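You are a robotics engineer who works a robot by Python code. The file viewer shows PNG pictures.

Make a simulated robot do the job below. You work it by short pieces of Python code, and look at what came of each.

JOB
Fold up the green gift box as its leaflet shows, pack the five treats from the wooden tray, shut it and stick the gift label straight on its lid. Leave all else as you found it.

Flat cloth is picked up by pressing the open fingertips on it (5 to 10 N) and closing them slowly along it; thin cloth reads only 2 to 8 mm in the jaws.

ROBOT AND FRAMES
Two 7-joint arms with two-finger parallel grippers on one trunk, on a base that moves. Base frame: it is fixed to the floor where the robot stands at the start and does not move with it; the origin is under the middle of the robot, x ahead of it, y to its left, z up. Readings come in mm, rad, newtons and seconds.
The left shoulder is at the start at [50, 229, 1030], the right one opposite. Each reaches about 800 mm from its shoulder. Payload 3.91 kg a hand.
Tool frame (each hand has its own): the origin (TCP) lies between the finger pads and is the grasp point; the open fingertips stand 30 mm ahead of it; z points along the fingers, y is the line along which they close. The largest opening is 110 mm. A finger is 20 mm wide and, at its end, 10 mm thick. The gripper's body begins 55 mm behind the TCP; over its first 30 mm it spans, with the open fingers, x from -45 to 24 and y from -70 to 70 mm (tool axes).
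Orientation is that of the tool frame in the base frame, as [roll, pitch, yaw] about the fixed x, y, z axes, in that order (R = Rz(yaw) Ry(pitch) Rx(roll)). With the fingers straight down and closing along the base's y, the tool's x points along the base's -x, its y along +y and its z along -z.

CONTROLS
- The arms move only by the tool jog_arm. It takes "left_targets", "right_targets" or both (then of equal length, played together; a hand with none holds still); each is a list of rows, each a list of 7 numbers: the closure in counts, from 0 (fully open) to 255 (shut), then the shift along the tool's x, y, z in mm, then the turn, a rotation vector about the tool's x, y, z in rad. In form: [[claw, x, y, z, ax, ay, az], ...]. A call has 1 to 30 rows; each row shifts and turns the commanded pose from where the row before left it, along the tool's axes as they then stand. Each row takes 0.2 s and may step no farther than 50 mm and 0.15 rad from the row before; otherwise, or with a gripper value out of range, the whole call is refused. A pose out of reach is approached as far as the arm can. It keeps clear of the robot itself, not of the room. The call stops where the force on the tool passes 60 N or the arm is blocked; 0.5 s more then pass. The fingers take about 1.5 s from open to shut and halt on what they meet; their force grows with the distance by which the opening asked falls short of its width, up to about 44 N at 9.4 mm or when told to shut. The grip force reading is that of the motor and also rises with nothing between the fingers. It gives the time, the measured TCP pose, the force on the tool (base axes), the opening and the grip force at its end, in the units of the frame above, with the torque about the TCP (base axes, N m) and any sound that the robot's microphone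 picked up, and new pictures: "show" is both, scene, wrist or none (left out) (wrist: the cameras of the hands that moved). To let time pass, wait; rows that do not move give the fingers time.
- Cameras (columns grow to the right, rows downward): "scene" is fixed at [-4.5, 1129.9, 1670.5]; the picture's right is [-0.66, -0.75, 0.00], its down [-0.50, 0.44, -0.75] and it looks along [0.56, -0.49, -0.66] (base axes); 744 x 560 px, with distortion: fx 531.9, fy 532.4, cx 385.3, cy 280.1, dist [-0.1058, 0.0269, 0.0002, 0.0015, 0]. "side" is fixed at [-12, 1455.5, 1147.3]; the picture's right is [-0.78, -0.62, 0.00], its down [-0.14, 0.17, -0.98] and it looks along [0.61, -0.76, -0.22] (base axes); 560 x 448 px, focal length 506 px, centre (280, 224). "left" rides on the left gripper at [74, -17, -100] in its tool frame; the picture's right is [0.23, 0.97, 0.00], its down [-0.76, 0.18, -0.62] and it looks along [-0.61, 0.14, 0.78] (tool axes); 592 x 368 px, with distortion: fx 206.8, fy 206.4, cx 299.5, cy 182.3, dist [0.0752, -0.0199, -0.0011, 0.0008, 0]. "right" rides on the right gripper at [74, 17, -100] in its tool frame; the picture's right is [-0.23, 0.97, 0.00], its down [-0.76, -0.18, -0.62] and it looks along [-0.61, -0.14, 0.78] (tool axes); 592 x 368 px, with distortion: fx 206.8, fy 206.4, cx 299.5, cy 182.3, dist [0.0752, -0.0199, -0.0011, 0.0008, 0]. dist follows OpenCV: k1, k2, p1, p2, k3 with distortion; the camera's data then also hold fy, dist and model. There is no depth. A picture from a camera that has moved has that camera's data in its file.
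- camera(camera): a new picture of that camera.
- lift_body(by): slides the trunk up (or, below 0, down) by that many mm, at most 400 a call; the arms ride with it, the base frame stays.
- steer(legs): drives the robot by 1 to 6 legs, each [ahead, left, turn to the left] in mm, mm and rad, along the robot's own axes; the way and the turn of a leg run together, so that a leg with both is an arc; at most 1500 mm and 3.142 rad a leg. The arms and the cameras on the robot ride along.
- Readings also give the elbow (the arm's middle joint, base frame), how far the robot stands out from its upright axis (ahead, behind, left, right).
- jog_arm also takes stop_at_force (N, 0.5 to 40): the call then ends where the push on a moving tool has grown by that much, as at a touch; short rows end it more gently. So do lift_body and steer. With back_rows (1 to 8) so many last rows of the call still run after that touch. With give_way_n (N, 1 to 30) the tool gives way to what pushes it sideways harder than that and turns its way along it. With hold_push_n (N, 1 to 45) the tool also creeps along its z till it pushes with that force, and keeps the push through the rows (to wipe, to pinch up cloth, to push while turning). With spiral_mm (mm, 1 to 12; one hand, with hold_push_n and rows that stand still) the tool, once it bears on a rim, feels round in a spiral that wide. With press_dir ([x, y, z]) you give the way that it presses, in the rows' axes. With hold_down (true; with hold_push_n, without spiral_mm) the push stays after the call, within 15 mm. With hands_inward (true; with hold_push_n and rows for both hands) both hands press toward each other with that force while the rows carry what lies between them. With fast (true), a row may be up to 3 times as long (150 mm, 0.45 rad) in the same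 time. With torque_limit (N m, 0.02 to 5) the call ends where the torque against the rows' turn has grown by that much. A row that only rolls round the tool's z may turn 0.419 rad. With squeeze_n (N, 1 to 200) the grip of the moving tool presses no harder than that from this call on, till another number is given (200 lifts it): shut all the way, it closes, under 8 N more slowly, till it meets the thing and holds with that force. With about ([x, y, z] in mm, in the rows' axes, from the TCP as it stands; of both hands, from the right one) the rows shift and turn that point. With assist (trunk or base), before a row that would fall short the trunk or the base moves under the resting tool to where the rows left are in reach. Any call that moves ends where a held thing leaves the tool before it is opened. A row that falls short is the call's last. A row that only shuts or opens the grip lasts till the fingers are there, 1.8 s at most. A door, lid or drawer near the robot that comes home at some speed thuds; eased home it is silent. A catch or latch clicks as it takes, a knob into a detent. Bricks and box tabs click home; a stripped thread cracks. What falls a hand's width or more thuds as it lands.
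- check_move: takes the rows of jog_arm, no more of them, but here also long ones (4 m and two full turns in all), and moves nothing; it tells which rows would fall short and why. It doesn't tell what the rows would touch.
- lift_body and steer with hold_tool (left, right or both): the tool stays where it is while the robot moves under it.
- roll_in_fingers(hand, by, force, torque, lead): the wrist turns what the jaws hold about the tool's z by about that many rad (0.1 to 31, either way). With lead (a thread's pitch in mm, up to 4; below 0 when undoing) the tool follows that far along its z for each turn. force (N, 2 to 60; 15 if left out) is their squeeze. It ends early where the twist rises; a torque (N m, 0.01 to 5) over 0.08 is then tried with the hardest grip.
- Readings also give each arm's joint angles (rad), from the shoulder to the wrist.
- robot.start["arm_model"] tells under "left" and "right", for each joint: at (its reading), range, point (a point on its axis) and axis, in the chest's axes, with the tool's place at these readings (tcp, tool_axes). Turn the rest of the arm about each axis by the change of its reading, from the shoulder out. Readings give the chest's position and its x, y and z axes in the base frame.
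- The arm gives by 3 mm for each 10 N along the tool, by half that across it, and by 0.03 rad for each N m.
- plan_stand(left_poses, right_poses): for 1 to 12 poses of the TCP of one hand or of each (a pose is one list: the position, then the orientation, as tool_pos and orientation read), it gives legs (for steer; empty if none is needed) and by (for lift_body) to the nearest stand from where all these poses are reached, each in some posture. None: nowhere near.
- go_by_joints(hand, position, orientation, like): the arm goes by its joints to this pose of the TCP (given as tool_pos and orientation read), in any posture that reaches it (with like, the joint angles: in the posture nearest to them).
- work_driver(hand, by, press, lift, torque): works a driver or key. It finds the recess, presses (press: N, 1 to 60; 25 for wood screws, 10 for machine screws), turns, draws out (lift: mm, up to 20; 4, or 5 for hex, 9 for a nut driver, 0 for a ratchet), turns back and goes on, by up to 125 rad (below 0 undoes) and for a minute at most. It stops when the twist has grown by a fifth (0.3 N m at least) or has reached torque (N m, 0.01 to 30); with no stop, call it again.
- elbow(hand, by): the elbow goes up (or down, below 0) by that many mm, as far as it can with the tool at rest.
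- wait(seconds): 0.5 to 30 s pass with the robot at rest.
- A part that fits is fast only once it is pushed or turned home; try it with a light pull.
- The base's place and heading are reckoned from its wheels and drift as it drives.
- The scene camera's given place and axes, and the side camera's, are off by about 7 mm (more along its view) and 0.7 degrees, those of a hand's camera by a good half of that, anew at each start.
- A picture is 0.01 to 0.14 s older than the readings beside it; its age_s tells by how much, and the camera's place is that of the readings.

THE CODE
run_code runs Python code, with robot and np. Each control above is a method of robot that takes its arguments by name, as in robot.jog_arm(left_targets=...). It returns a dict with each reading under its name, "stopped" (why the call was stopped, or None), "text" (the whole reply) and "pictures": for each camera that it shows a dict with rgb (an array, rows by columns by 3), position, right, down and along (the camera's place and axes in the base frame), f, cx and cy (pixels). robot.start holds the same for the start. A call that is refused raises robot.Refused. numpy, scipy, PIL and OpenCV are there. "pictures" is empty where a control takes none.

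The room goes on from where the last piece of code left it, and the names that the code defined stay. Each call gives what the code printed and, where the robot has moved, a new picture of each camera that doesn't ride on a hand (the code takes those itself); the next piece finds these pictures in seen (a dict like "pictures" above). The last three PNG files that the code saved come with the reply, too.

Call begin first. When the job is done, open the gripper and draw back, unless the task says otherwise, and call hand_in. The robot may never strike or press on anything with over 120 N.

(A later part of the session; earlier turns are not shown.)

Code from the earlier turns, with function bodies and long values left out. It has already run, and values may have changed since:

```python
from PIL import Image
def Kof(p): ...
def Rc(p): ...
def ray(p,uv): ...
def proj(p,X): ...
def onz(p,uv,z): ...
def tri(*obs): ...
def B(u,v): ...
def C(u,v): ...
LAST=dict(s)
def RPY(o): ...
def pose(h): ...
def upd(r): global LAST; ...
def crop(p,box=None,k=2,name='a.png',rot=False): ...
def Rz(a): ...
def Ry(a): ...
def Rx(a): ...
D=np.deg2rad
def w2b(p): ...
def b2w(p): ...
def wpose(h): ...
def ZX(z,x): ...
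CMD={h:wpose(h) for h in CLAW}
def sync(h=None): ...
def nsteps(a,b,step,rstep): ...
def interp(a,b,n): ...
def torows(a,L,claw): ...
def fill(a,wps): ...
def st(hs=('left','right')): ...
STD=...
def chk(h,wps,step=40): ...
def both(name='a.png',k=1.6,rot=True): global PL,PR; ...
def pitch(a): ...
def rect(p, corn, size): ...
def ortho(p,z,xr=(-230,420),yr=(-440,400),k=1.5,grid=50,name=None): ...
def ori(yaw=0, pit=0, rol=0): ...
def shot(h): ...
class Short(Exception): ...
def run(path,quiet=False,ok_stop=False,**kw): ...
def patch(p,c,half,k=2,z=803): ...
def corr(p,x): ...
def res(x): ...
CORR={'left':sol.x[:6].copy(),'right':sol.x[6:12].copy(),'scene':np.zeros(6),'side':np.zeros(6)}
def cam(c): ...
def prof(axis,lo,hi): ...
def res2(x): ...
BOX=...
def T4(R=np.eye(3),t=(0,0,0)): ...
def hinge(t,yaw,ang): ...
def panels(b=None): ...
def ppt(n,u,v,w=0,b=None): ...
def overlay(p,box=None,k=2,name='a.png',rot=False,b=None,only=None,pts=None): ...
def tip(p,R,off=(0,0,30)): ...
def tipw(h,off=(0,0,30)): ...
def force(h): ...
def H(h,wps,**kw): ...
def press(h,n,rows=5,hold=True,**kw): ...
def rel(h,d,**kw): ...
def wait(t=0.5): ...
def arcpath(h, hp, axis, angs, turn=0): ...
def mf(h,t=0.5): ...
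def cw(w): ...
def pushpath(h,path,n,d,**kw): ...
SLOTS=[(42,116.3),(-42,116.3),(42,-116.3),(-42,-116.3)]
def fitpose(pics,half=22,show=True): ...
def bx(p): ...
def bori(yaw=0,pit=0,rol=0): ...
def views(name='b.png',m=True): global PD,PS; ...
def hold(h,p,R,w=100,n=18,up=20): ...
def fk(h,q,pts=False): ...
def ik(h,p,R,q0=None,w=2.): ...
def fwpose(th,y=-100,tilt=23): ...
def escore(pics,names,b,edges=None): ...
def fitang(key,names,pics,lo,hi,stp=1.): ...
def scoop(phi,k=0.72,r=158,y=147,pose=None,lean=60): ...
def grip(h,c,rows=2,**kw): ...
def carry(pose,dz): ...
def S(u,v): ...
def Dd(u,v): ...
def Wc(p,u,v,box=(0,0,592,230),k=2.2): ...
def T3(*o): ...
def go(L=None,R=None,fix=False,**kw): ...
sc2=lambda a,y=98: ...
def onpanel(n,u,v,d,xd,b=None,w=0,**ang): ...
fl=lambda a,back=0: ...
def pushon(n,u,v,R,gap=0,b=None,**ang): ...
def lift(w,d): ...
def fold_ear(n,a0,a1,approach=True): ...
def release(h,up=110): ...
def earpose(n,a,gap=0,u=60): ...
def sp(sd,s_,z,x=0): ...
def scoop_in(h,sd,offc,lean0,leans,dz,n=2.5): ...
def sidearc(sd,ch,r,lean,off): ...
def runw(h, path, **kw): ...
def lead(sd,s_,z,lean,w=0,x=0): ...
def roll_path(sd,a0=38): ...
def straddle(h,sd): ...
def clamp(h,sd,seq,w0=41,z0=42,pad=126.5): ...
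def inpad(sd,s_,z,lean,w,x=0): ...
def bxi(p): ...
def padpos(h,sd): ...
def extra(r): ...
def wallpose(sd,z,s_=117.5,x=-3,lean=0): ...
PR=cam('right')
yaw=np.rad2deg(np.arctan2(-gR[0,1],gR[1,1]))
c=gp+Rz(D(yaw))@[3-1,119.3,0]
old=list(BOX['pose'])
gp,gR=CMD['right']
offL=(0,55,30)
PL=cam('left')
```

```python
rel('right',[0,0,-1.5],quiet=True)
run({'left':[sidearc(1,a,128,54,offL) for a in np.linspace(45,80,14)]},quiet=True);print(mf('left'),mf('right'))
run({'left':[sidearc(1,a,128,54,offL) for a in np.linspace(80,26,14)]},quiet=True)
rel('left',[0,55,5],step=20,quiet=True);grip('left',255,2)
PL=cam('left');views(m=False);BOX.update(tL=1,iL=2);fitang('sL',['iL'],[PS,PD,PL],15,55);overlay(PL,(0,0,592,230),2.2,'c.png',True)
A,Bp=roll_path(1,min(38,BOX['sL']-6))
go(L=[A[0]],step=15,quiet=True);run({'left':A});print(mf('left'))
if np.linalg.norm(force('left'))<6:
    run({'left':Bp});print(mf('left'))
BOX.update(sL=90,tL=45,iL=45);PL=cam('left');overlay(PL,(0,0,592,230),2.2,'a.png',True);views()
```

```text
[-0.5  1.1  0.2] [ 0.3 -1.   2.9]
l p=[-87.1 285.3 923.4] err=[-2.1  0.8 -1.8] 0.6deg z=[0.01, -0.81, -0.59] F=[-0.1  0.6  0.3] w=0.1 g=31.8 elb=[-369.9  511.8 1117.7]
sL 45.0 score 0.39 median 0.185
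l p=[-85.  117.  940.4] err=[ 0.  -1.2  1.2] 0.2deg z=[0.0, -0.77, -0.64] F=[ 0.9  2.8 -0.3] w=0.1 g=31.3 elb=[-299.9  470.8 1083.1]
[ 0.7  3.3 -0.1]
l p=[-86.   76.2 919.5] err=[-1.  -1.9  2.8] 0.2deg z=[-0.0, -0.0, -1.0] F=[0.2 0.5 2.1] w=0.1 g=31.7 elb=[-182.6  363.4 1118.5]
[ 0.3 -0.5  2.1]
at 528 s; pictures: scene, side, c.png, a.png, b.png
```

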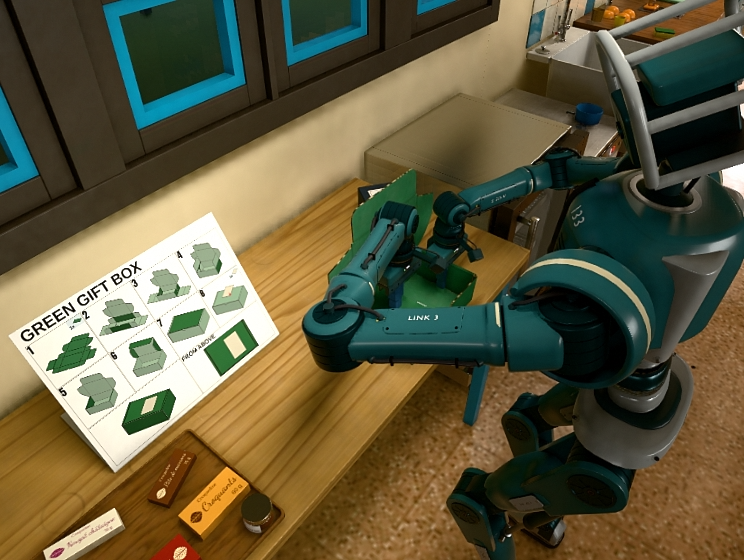

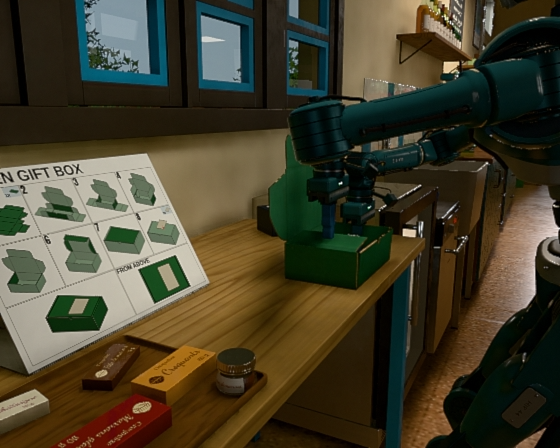

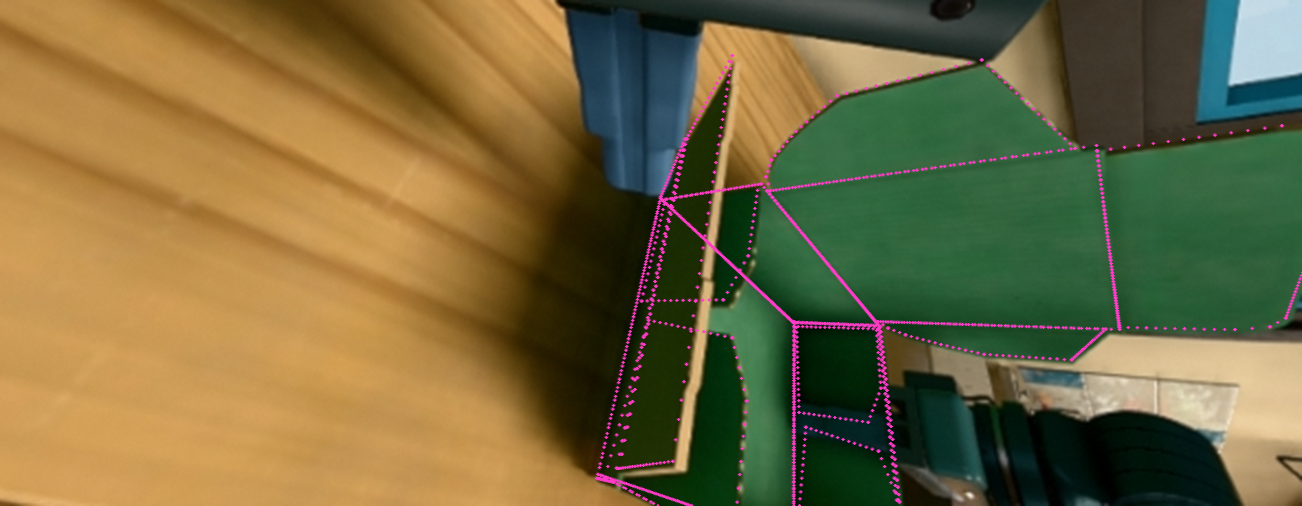

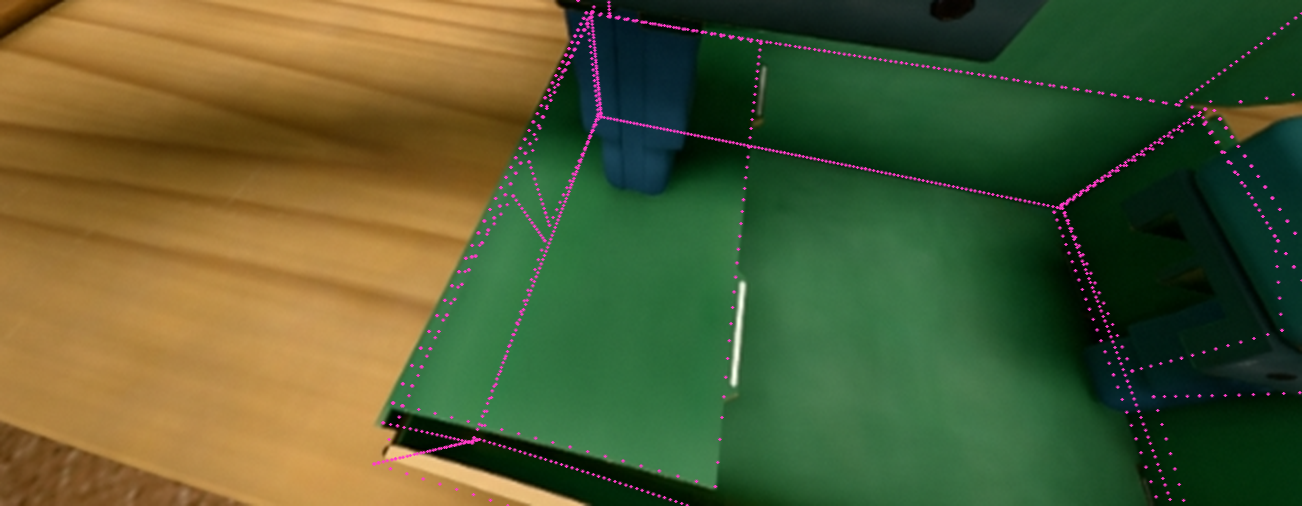

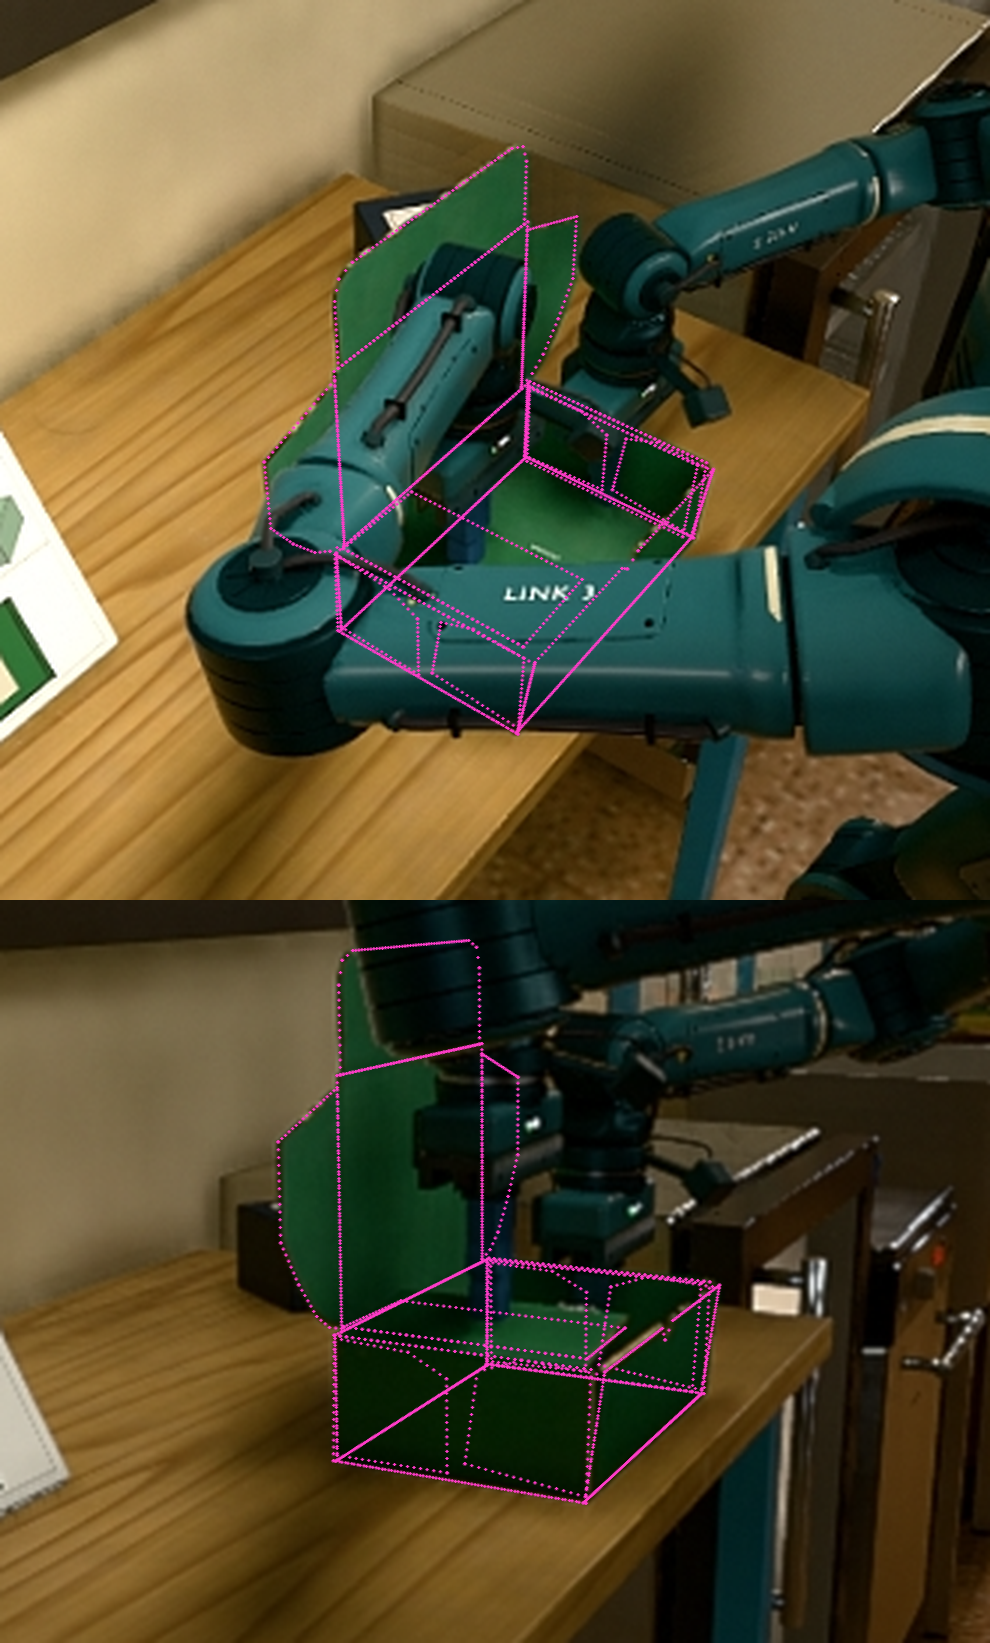

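```python
straddle('left',1)
clamp('left',1,[(36,27)],pad=126)
if abs(force('left')[2])<10:
    clamp('left',1,[(24,28),(14,29)],36,27,pad=125)
    runw('left',[(lead(1,125-23,29,0,13),w) for w in (10,8,6,4,4,4,4)])
PL=cam('left');overlay(PL,(0,0,592,230),2.2,'a.png',True,only=[]);
```

```text
l p=[-85.1 106.6 923. ] err=[-0.1 -1.4  1. ] 0.3deg z=[-0.0, -0.0, -1.0] F=[-0.9  0.1  1.4] w=59.8 g=0.4 elb=[-196.6  383.6 1124.3]
l p=[-85.  107.8 899.7] err=[-0.  -0.2  1.7] 0.2deg z=[-0.0, -0.0, -1.0] F=[ 1.3 -0.6  1.8] w=60.0 g=0.3 elb=[-198.9  385.7 1120.1]
[ 0.8 -0.1  1.9]
l p=[-85.6 104.3 876.8] err=[-0.6 -2.2  2.8] 0.2deg z=[0.0, -0.0, -1.0] F=[0.  1.1 4.3] w=41.3 g=0.6 elb=[-198.1  379.3 1107.3]
[0.1 0.2 3.7]
l p=[-84.6 106.3 861.4] err=[ 0.4 -1.7  2.4] 0.4deg z=[-0.0, -0.01, -1.0] F=[-0.2 -0.8  2. ] w=35.7 g=1.4 elb=[-202.4  379.  1098.3]
l p=[-85.4 111.7 861.2] err=[-0.4 -1.3  1.2] 0.3deg z=[0.0, -0.0, -1.0] F=[ 0.3 -0.9 -0.5] w=24.8 g=5.8 elb=[-204.4  384.  1097.2]
l p=[-85.6 114.4 862.6] err=[-0.6 -3.6  1.6] 1.2deg z=[0.0, -0.02, -1.0] F=[ 0.1 -2.4  1.2] w=19.2 g=26.1 elb=[-209.3  390.8 1099.9]
l p=[-84.5 116.  863.8] err=[ 0.5 -2.5  2.8] 1.5deg z=[0.0, -0.03, -1.0] F=[-0.3 -0.9  2.1] w=16.0 g=34.2 elb=[-210.4  390.9 1101.2]
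at 542 s; pictures: scene, side, a.png
```

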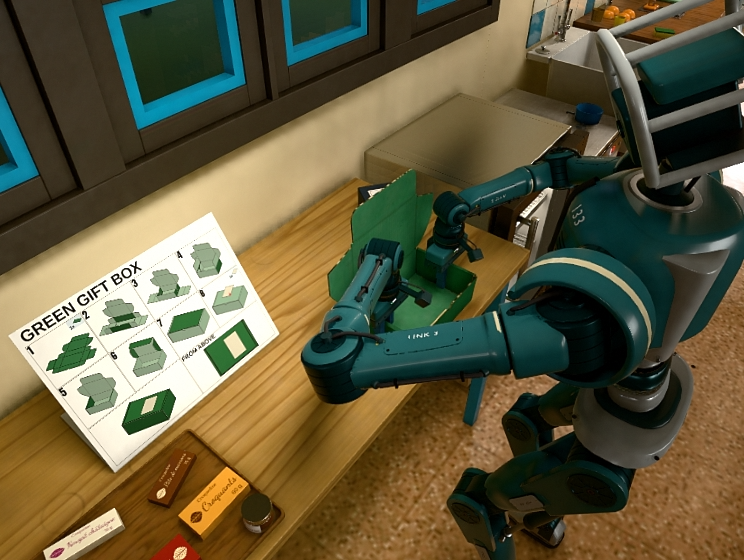

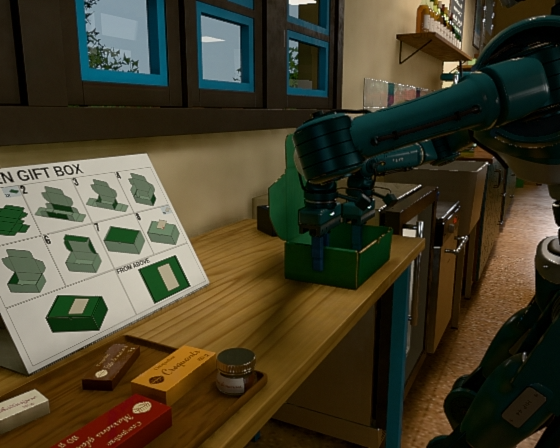

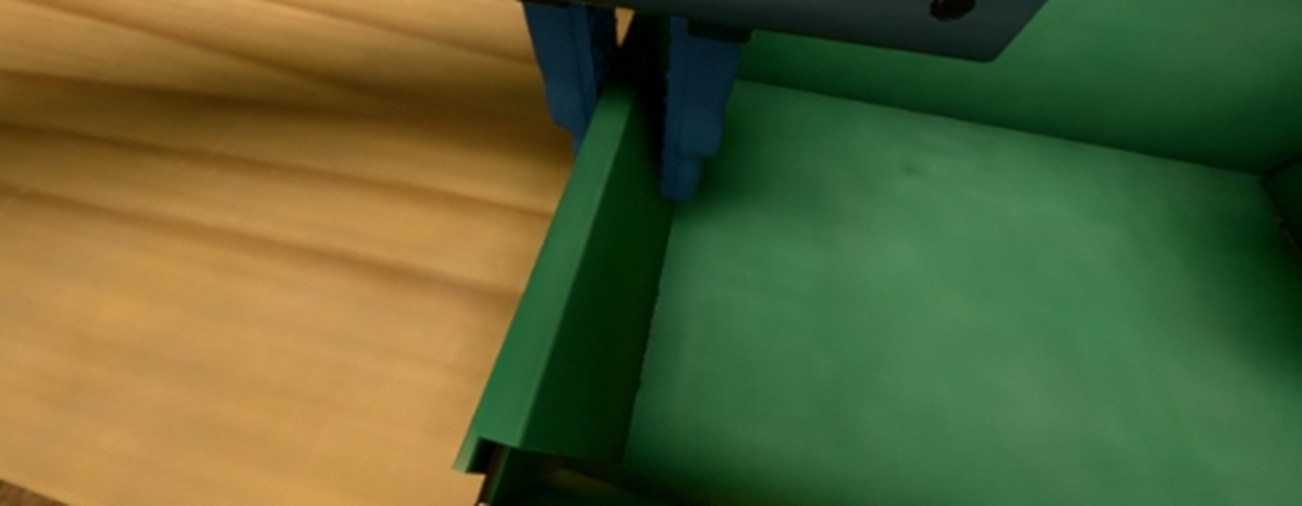

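```python
runw('left',[(lead(1,130-w-10+(34-w)*-.2,29,0,w),w) for w in (16,22,28,34,34,34)])
go(L=[lead(1,86,5,0,34)],step=4,stop_at_force=6)
grip('right',cw(30),2)
runw('left',[(lead(1,125.5-w-10,5,0,w),w) for w in (30,27,24,21,19)])
runw('left',[(lead(1,124-w0-10,5,0,w0),w) for w0,w in ((16,10),(14,5),(12,0),(10,0),(9.5,0),(9.5,0),(9.5,0),(9.5,0))])
PL=cam('left');overlay(PL,(0,0,592,230),2.2,'a.png',True,only=[]);
```

```text
l p=[-84.5 110.9 863. ] err=[ 0.5 -2.1  2. ] 0.0deg z=[-0.0, -0.0, -1.0] F=[ 0.1 -0.6 -0.5] w=34.5 g=0.1 elb=[-206.5  383.2 1098.3]
l p=[-86.3 113.  837.1] err=[-1.3 -0.   0.1] 0.1deg z=[0.0, -0.0, -1.0] F=[-1.   0.4 -0.3] w=34.5 g=0.1 elb=[-207.3  381.  1088.2]
r p=[ -86.8 -120.6  835.5] err=[ 1.4 -1.3 -0. ] 0.3deg z=[-0.0, 0.0, -1.0] F=[-0.6  0.  -0.1] w=29.9 g=0.0 elb=[-224.  -388.1 1057.2]
l p=[-85.4 115.4 837.3] err=[-0.4 -0.6  0.3] 0.4deg z=[-0.0, -0.01, -1.0] F=[ 0.4 -0.2  1.1] w=21.1 g=9.0 elb=[-212.9  382.7 1088.1]
l p=[-86.5 119.2 836.7] err=[-1.5 -0.1 -0.3] 0.3deg z=[0.0, -0.0, -1.0] F=[-0.9 -1.3  2.9] w=9.3 g=18.4 elb=[-210.6  386.2 1089. ]
at 555 s; pictures: scene, side, a.png
```

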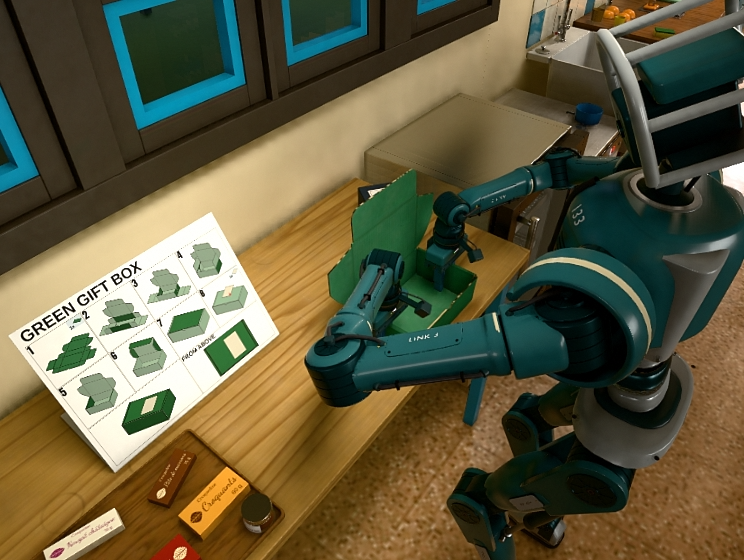

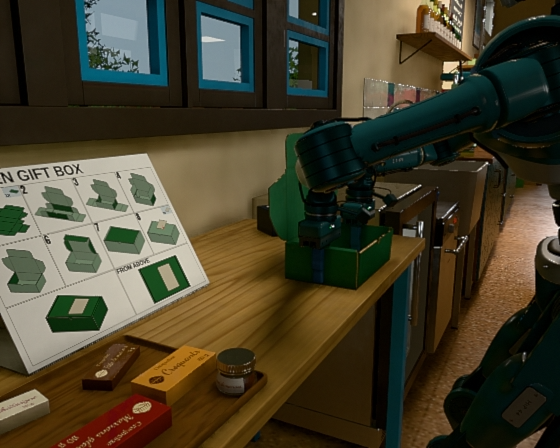

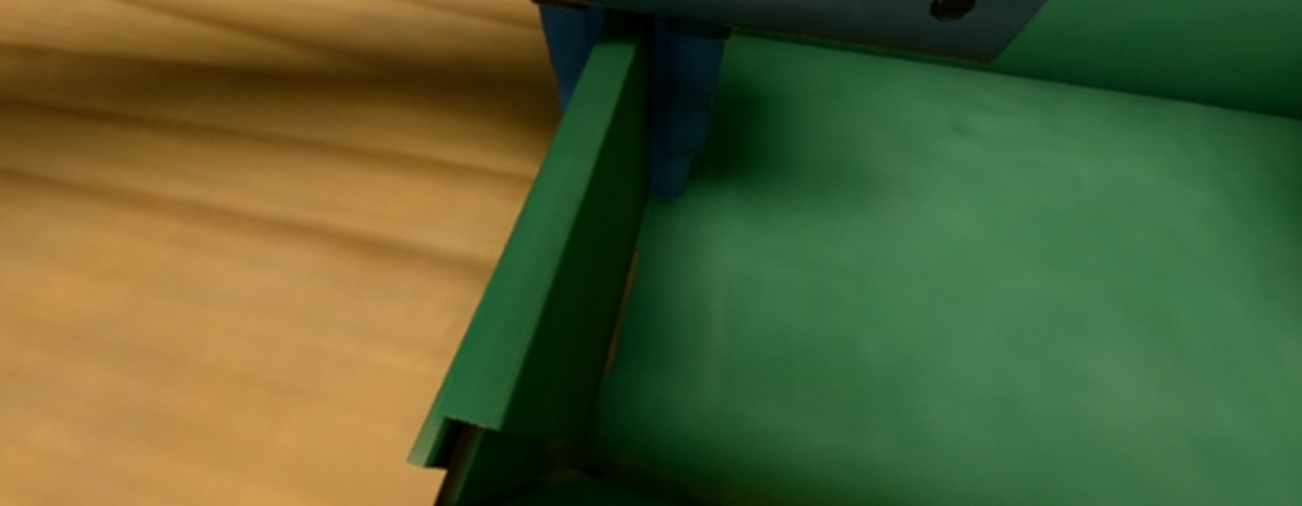

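```python
import inspect
r=grip('left',255,5,squeeze_n=200)
st()
```

```text
l p=[-86.5 119.3 836.7] err=[-1.5  0.  -0.3] 0.3deg z=[0.0, -0.0, -1.0] F=[-0.4 -0.9  3.5] w=9.3 g=18.1 elb=[-210.6  386.2 1089. ]
l p=[-86.5 119.3 836.7] err=[-1.5  0.  -0.3] 0.3deg z=[0.0, -0.0, -1.0] F=[-0.4 -0.9  3.5] w=9.3 g=18.1 elb=[-210.6  386.2 1089. ]
r p=[ -86.9 -120.6  835.7] err=[ 1.3 -1.3  0.2] 0.3deg z=[-0.0, 0.0, -1.0] F=[-0.4 -0.2 -0.6] w=29.9 g=0.0 elb=[-224.  -388.1 1057.2]
at 556 s; pictures: scene, side
```

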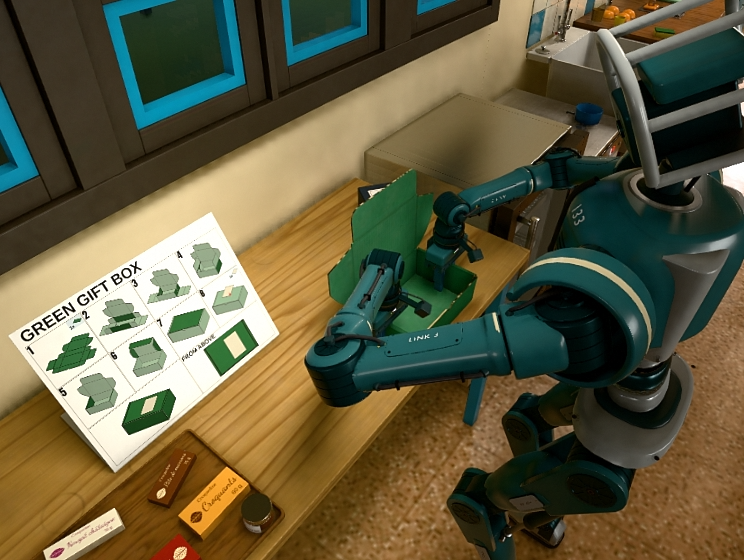

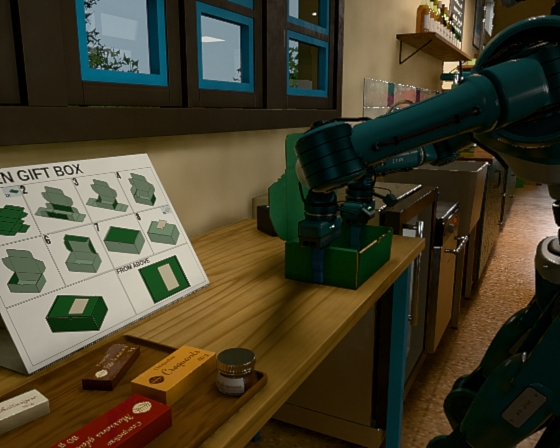

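```python
r=grip('left',cw(14),3,squeeze_n=200)
r=grip('left',255,6,squeeze_n=200)
print(r['text'])
```

```text
l p=[-86.7 119.7 836.4] err=[-1.7  0.5 -0.6] 0.3deg z=[0.0, -0.0, -1.0] F=[-0.2  0.   0.9] w=13.6 g=0.0 elb=[-209.6  386.7 1087.2]
l p=[-86.7 119.7 836.4] err=[-1.7  0.5 -0.6] 0.3deg z=[0.0, -0.0, -1.0] F=[-0.5 -0.2  0.3] w=8.8 g=44.3 elb=[-209.6  386.7 1087.2]
t: 558.5
left_tool_pos: [558.1, 628.8, 836.4]
left_orientation: [-3.141, 0.004, -2.953]
left_contact_force: [-0.5, -0.3, 0.3]
left_mean force: [0.11, -0.02, -0.22]
left_torque: [-0.02, -0.06, -0.01]
left_width: 8.8
left_grasp_force: 44.3
left_joint angles: [1.175, 0.632, -1.597, 1.782, 1.197, -1.388, 1.197]
left_elbow: [386.2, 867.3, 1087.2]
right_tool_pos: [604.2, 393.0, 835.6]
right_orientation: [3.14, -0.004, -2.95]
right_contact_force: [-0.2, 0.5, 0.7]
right_mean force: [0.08, -0.1, 0.14]
right_torque: [0.01, -0.02, 0.0]
right_width: 29.9
right_grasp_force: 0.1
right_joint angles: [1.04, 0.562, -1.426, 1.744, -2.03, 1.504, -1.988]
right_elbow: [520.7, 104.1, 1057.2]
left joints allow a turn about the tool's z of: [4.189, -1.92]
trunk travel left (down, up): [-409.0, 94.0]
robot x, y, heading: [170.7, 425.8, 0.183]
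stands out: [466.0, 295.0, 455.0, 440.0]
chest position: [170.5, 424.9, 1190.5]
chest axes: [[0.9835, 0.1809, 0.0], [-0.1809, 0.9835, 0.0], [0.0, 0.0, 1.0]]
stops so far: 1, the hardest at 90 N
at 559 s; pictures: scene, side
```

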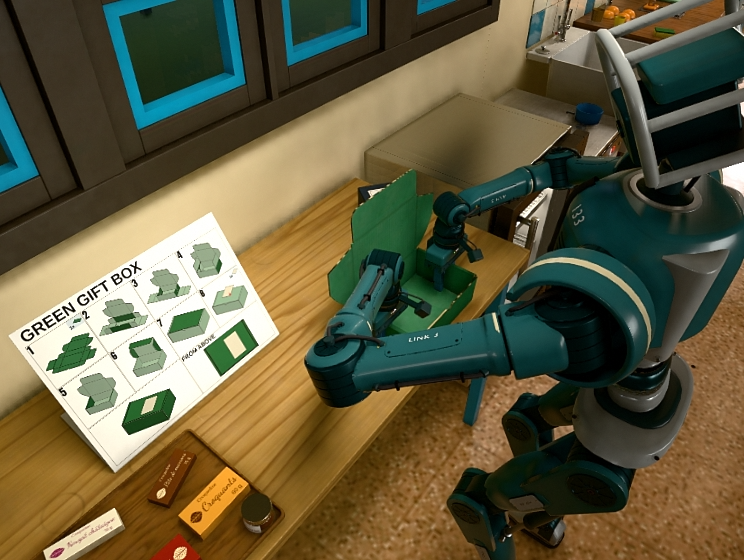

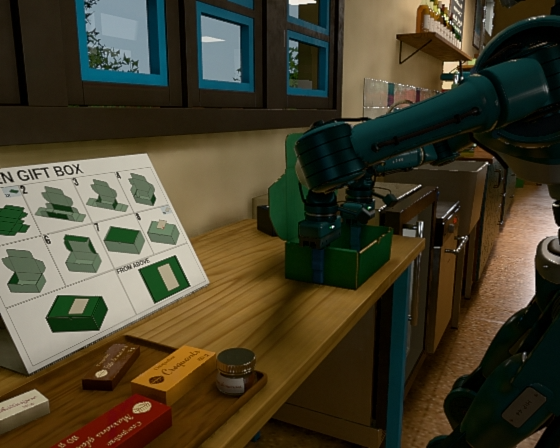

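```python
r=grip('left',cw(30),4)
BOX.update(sL=90,tL=90,iL=90)
PL=cam('left');PR=cam('right')
a=overlay(PL,None,2,None,only=[]);b=overlay(PR,None,2,None,only=[])
Image.fromarray(np.vstack([a,b])).save('a.png');print(BOX)
```

```text
l p=[-86.7 119.7 836.4] err=[-1.7  0.5 -0.6] 0.3deg z=[0.0, -0.0, -1.0] F=[0.5 0.2 0. ] w=30.9 g=0.1 elb=[-209.6  386.7 1087.2]
{'pose': [-85, 0, 0], 'F': 83.5, 'Bk': 88.5, 'lid': 0.0, 'tuck': 0, 'dL': -2.0, 'dR': 0, 'eFL': 89.0, 'eFR': 90.0, 'eBL': 87.0, 'eBR': 89.0, 'sL': 90, 'sR': 90, 'tL': 90, 'tR': 90, 'iL': 90, 'iR': 90}
at 560 s; pictures: scene, side, a.png
```

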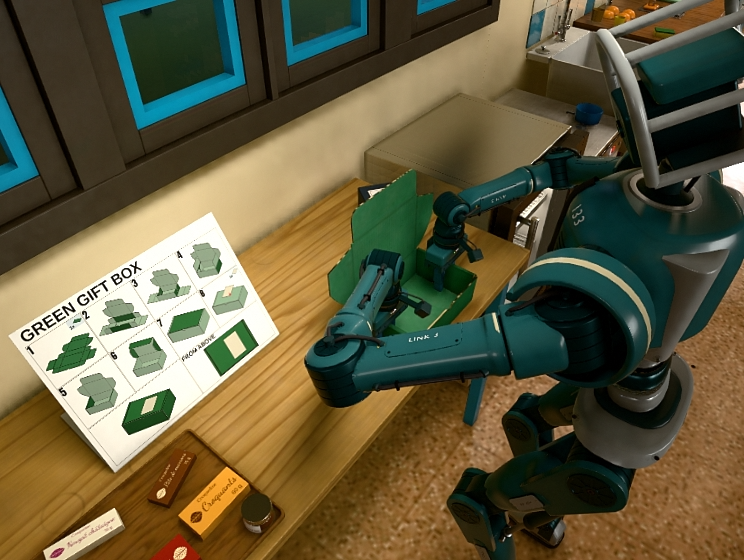

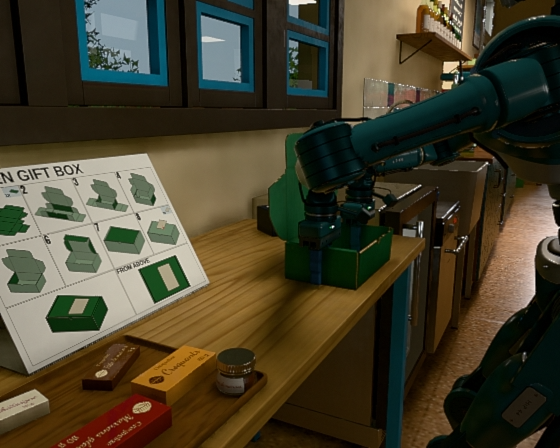

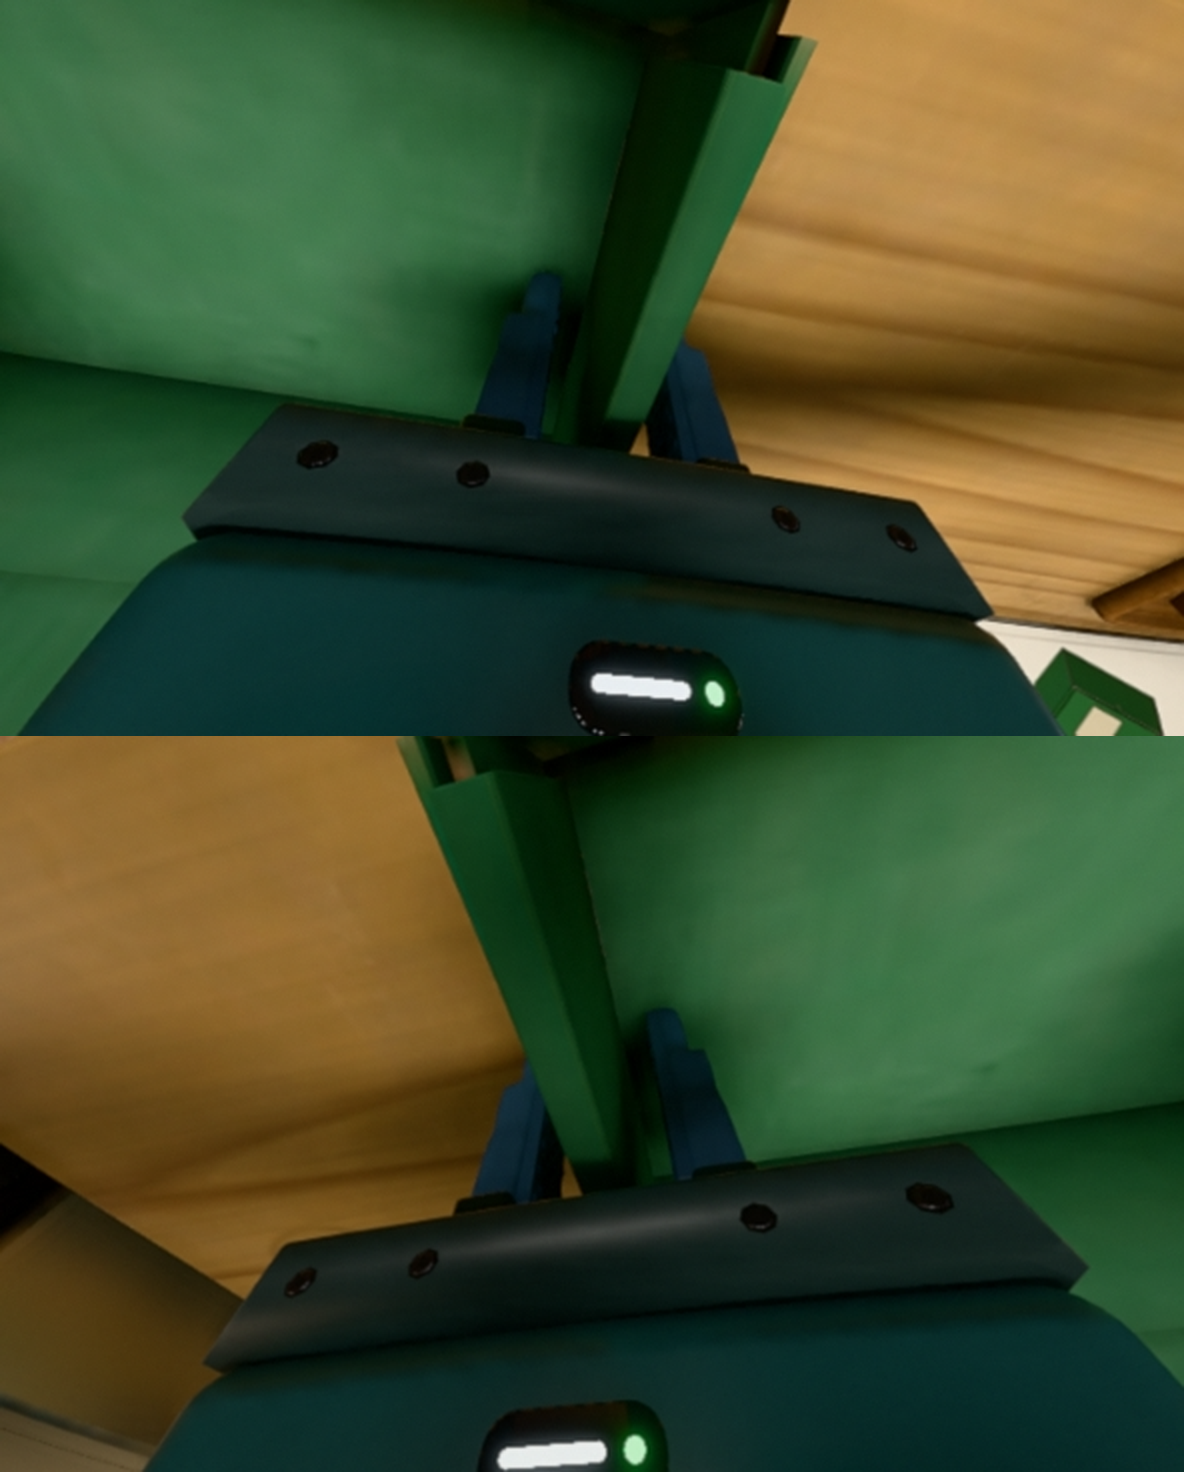

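```python
def brt(im,g=.55): return (255*(im/255.)**g).astype(np.uint8)
a=overlay(PL,(250,0,420,220),5,None,only=[]);b=overlay(PR,(185,0,355,220),5,None,only=[])
Image.fromarray(brt(np.hstack([a,b]))).save('a.png')
a=overlay(PL,(250,0,420,220),5,None);b=overlay(PR,(185,0,355,220),5,None)
Image.fromarray(brt(np.hstack([a,b]))).save('b.png')
```

```text
at 560 s; pictures: a.png, b.png
```

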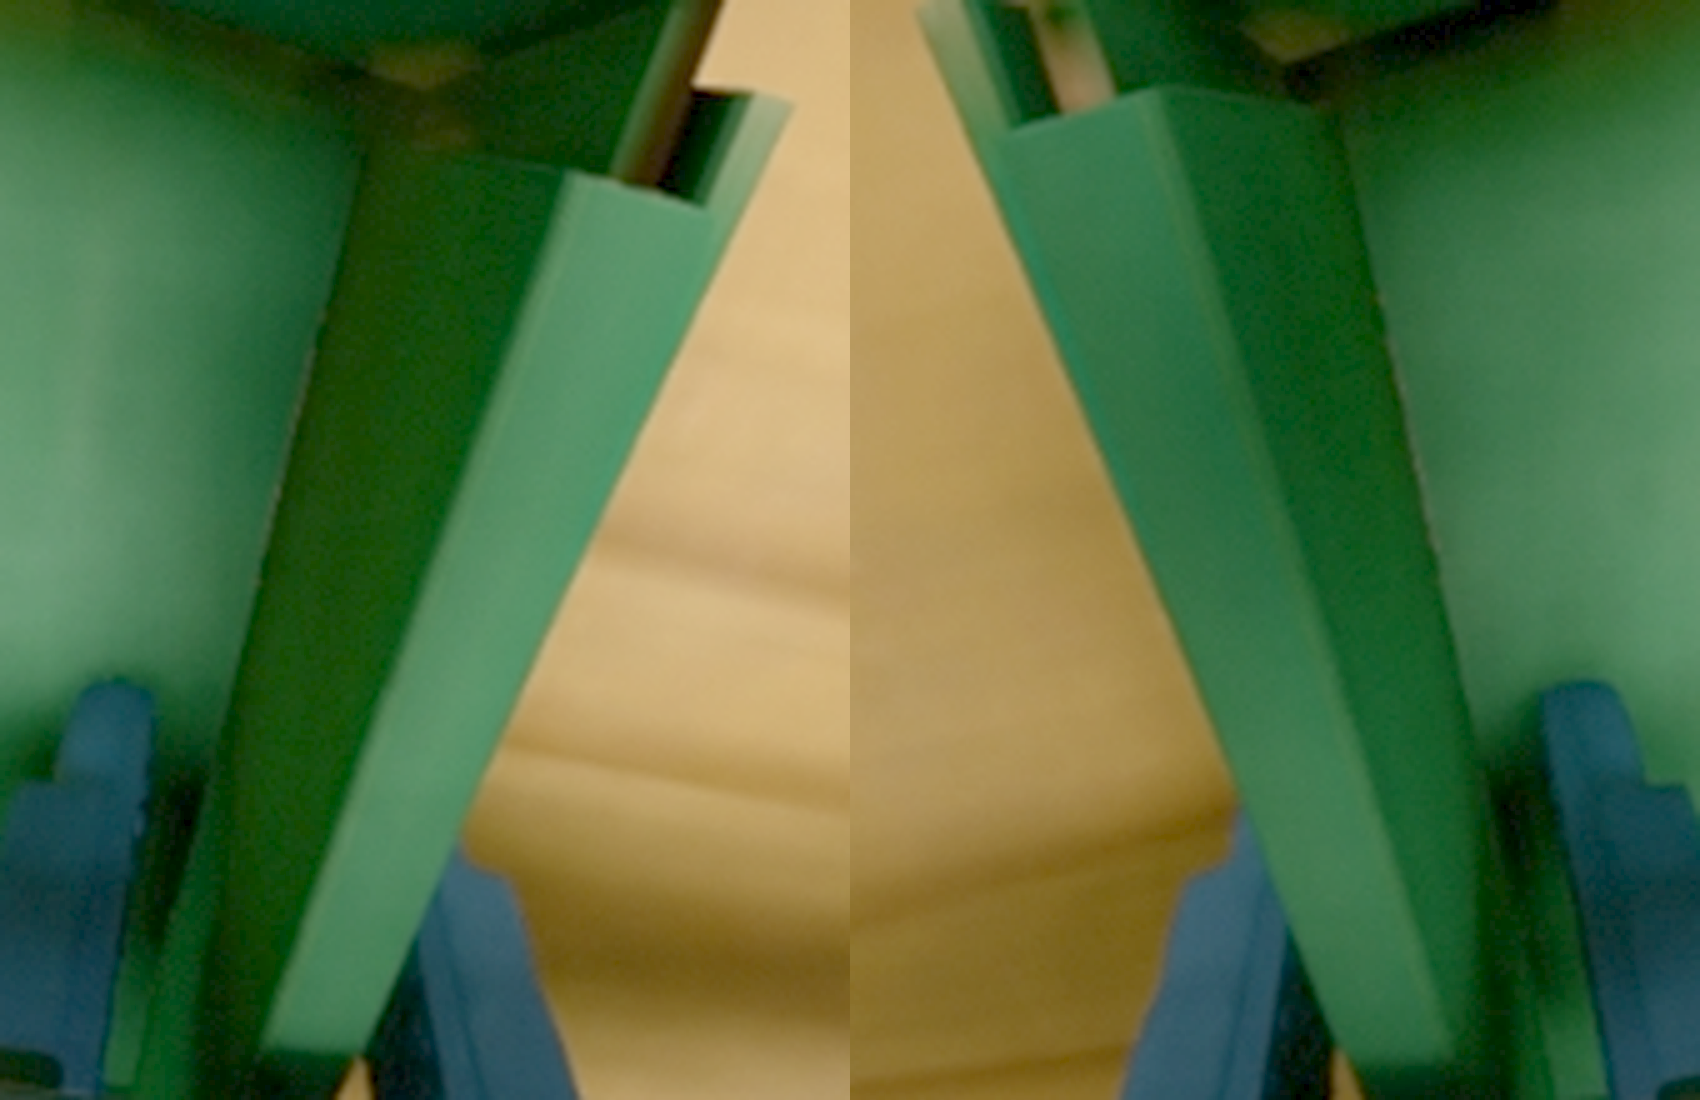

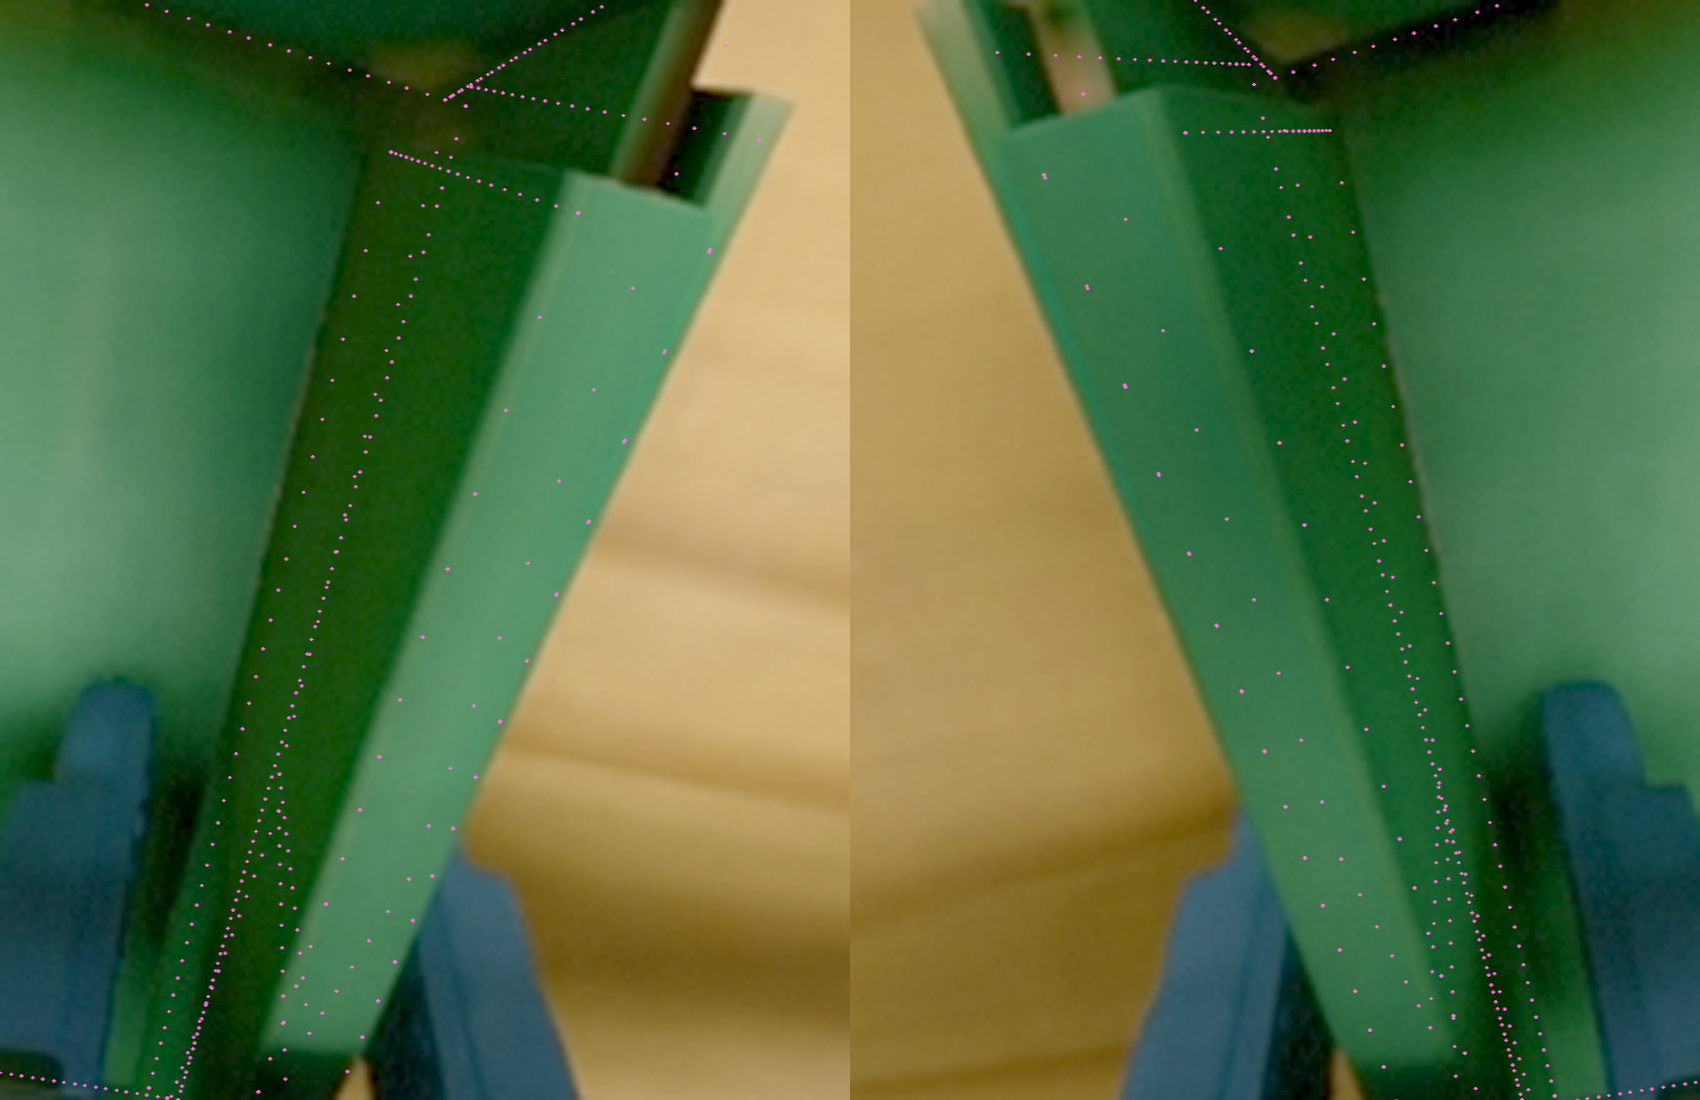

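```python
print(STD)
print(robot.camera(camera='left')['text'])
```

```text
{'robot x, y, heading', 'stopped', 'text', 'stands out', 't', 'pictures', 'chest position', 'chest axes', 'trunk travel left (down, up)'}
taken
at 560 s; pictures: none, as the robot has not moved
```

```python
print(SLOTS)
def cam(c):
    r=robot.camera(camera=c)
    if r['text'].strip()!='taken': print('  cam>>',r['text'])
    upd(r);return corr(r['pictures'][c],CORR[c])
p0=wpose('left')
go(L=[(np.array([-118,119.5,837.]),p0[1])],step=15)
r=grip('left',255,5,squeeze_n=200);wait(0.5)
r=grip('left',cw(26),3)
PL=cam('left');overlay(PL,None,2,'a.png',only=[])
```

```text
[(42, 116.3), (-42, 116.3), (42, -116.3), (-42, -116.3)]
l p=[-120.4  119.4  836.8] err=[-2.4 -0.1 -0.2] 0.0deg z=[0.0, -0.0, -1.0] F=[ 0.1 -0.8  0.5] w=30.9 g=0.1 elb=[-218.5  400.  1086.7]
l p=[-120.2  119.5  836.6] err=[-2.2  0.  -0.4] 0.0deg z=[0.0, -0.0, -1.0] F=[-1.2  0.1 -0.1] w=8.5 g=43.9 elb=[-218.5  400.  1086.7]
l p=[-120.2  119.5  836.6] err=[-2.2  0.  -0.4] 0.0deg z=[0.0, -0.0, -1.0] F=[-0.6 -0.1  0.1] w=25.5 g=0.0 elb=[-218.5  400.  1086.7]
at 564 s; pictures: scene, side, a.png
```

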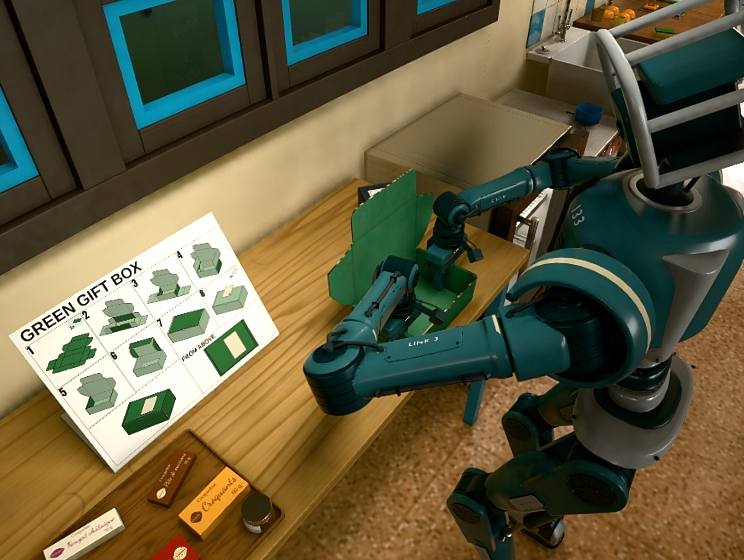

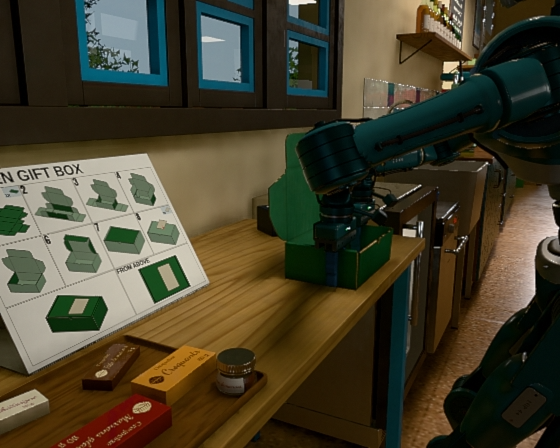

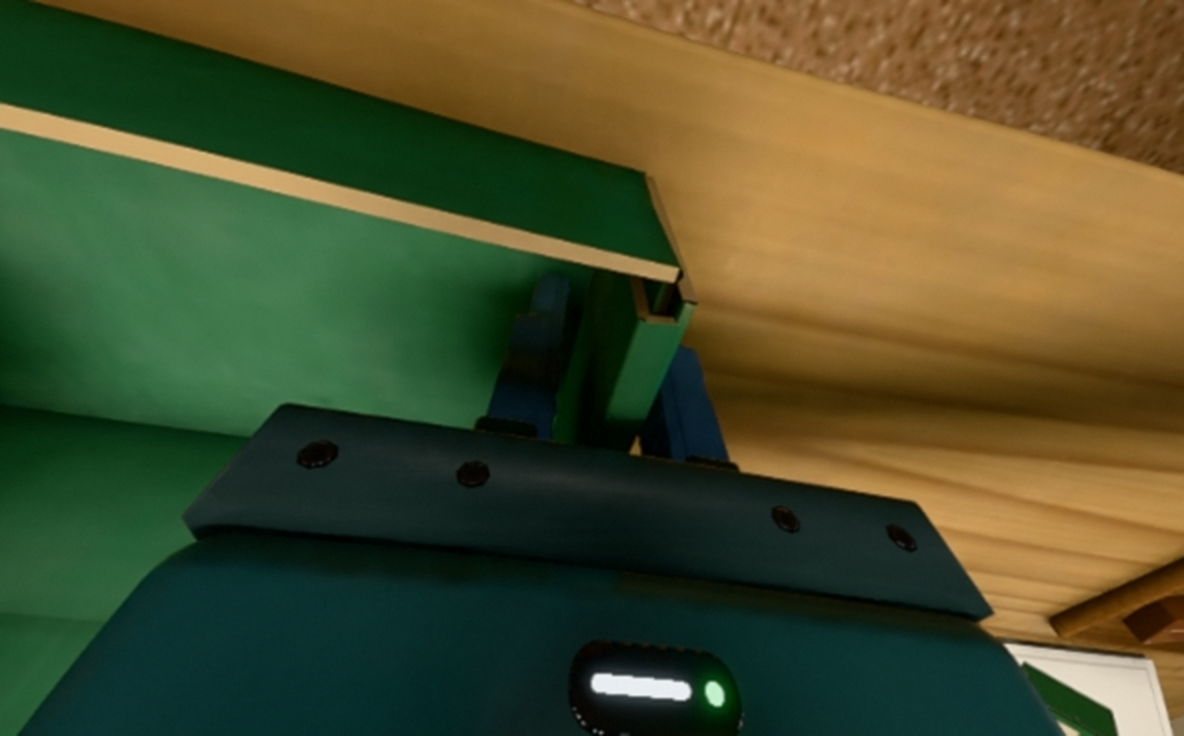

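```python
go(R=[(np.array([-120.5,-120.,836.6]),wpose('right')[1])],step=15,cr=cw(26))
PL=cam('left');PR=cam('right')
a=overlay(PL,(280,100,380,230),8,None,only=[]);b=overlay(PR,(219,100,319,230),8,None,only=[])
Image.fromarray(brt(np.hstack([a,b]),.7)).save('a.png')
```

```text
r p=[-121.5 -120.5  837. ] err=[-1.  -0.5  0.4] 0.0deg z=[-0.0, 0.0, -1.0] F=[ 0.2  0.6 -0.8] w=25.9 g=0.2 elb=[-232.6 -399.6 1050.2]
at 565 s; pictures: scene, side, a.png
```

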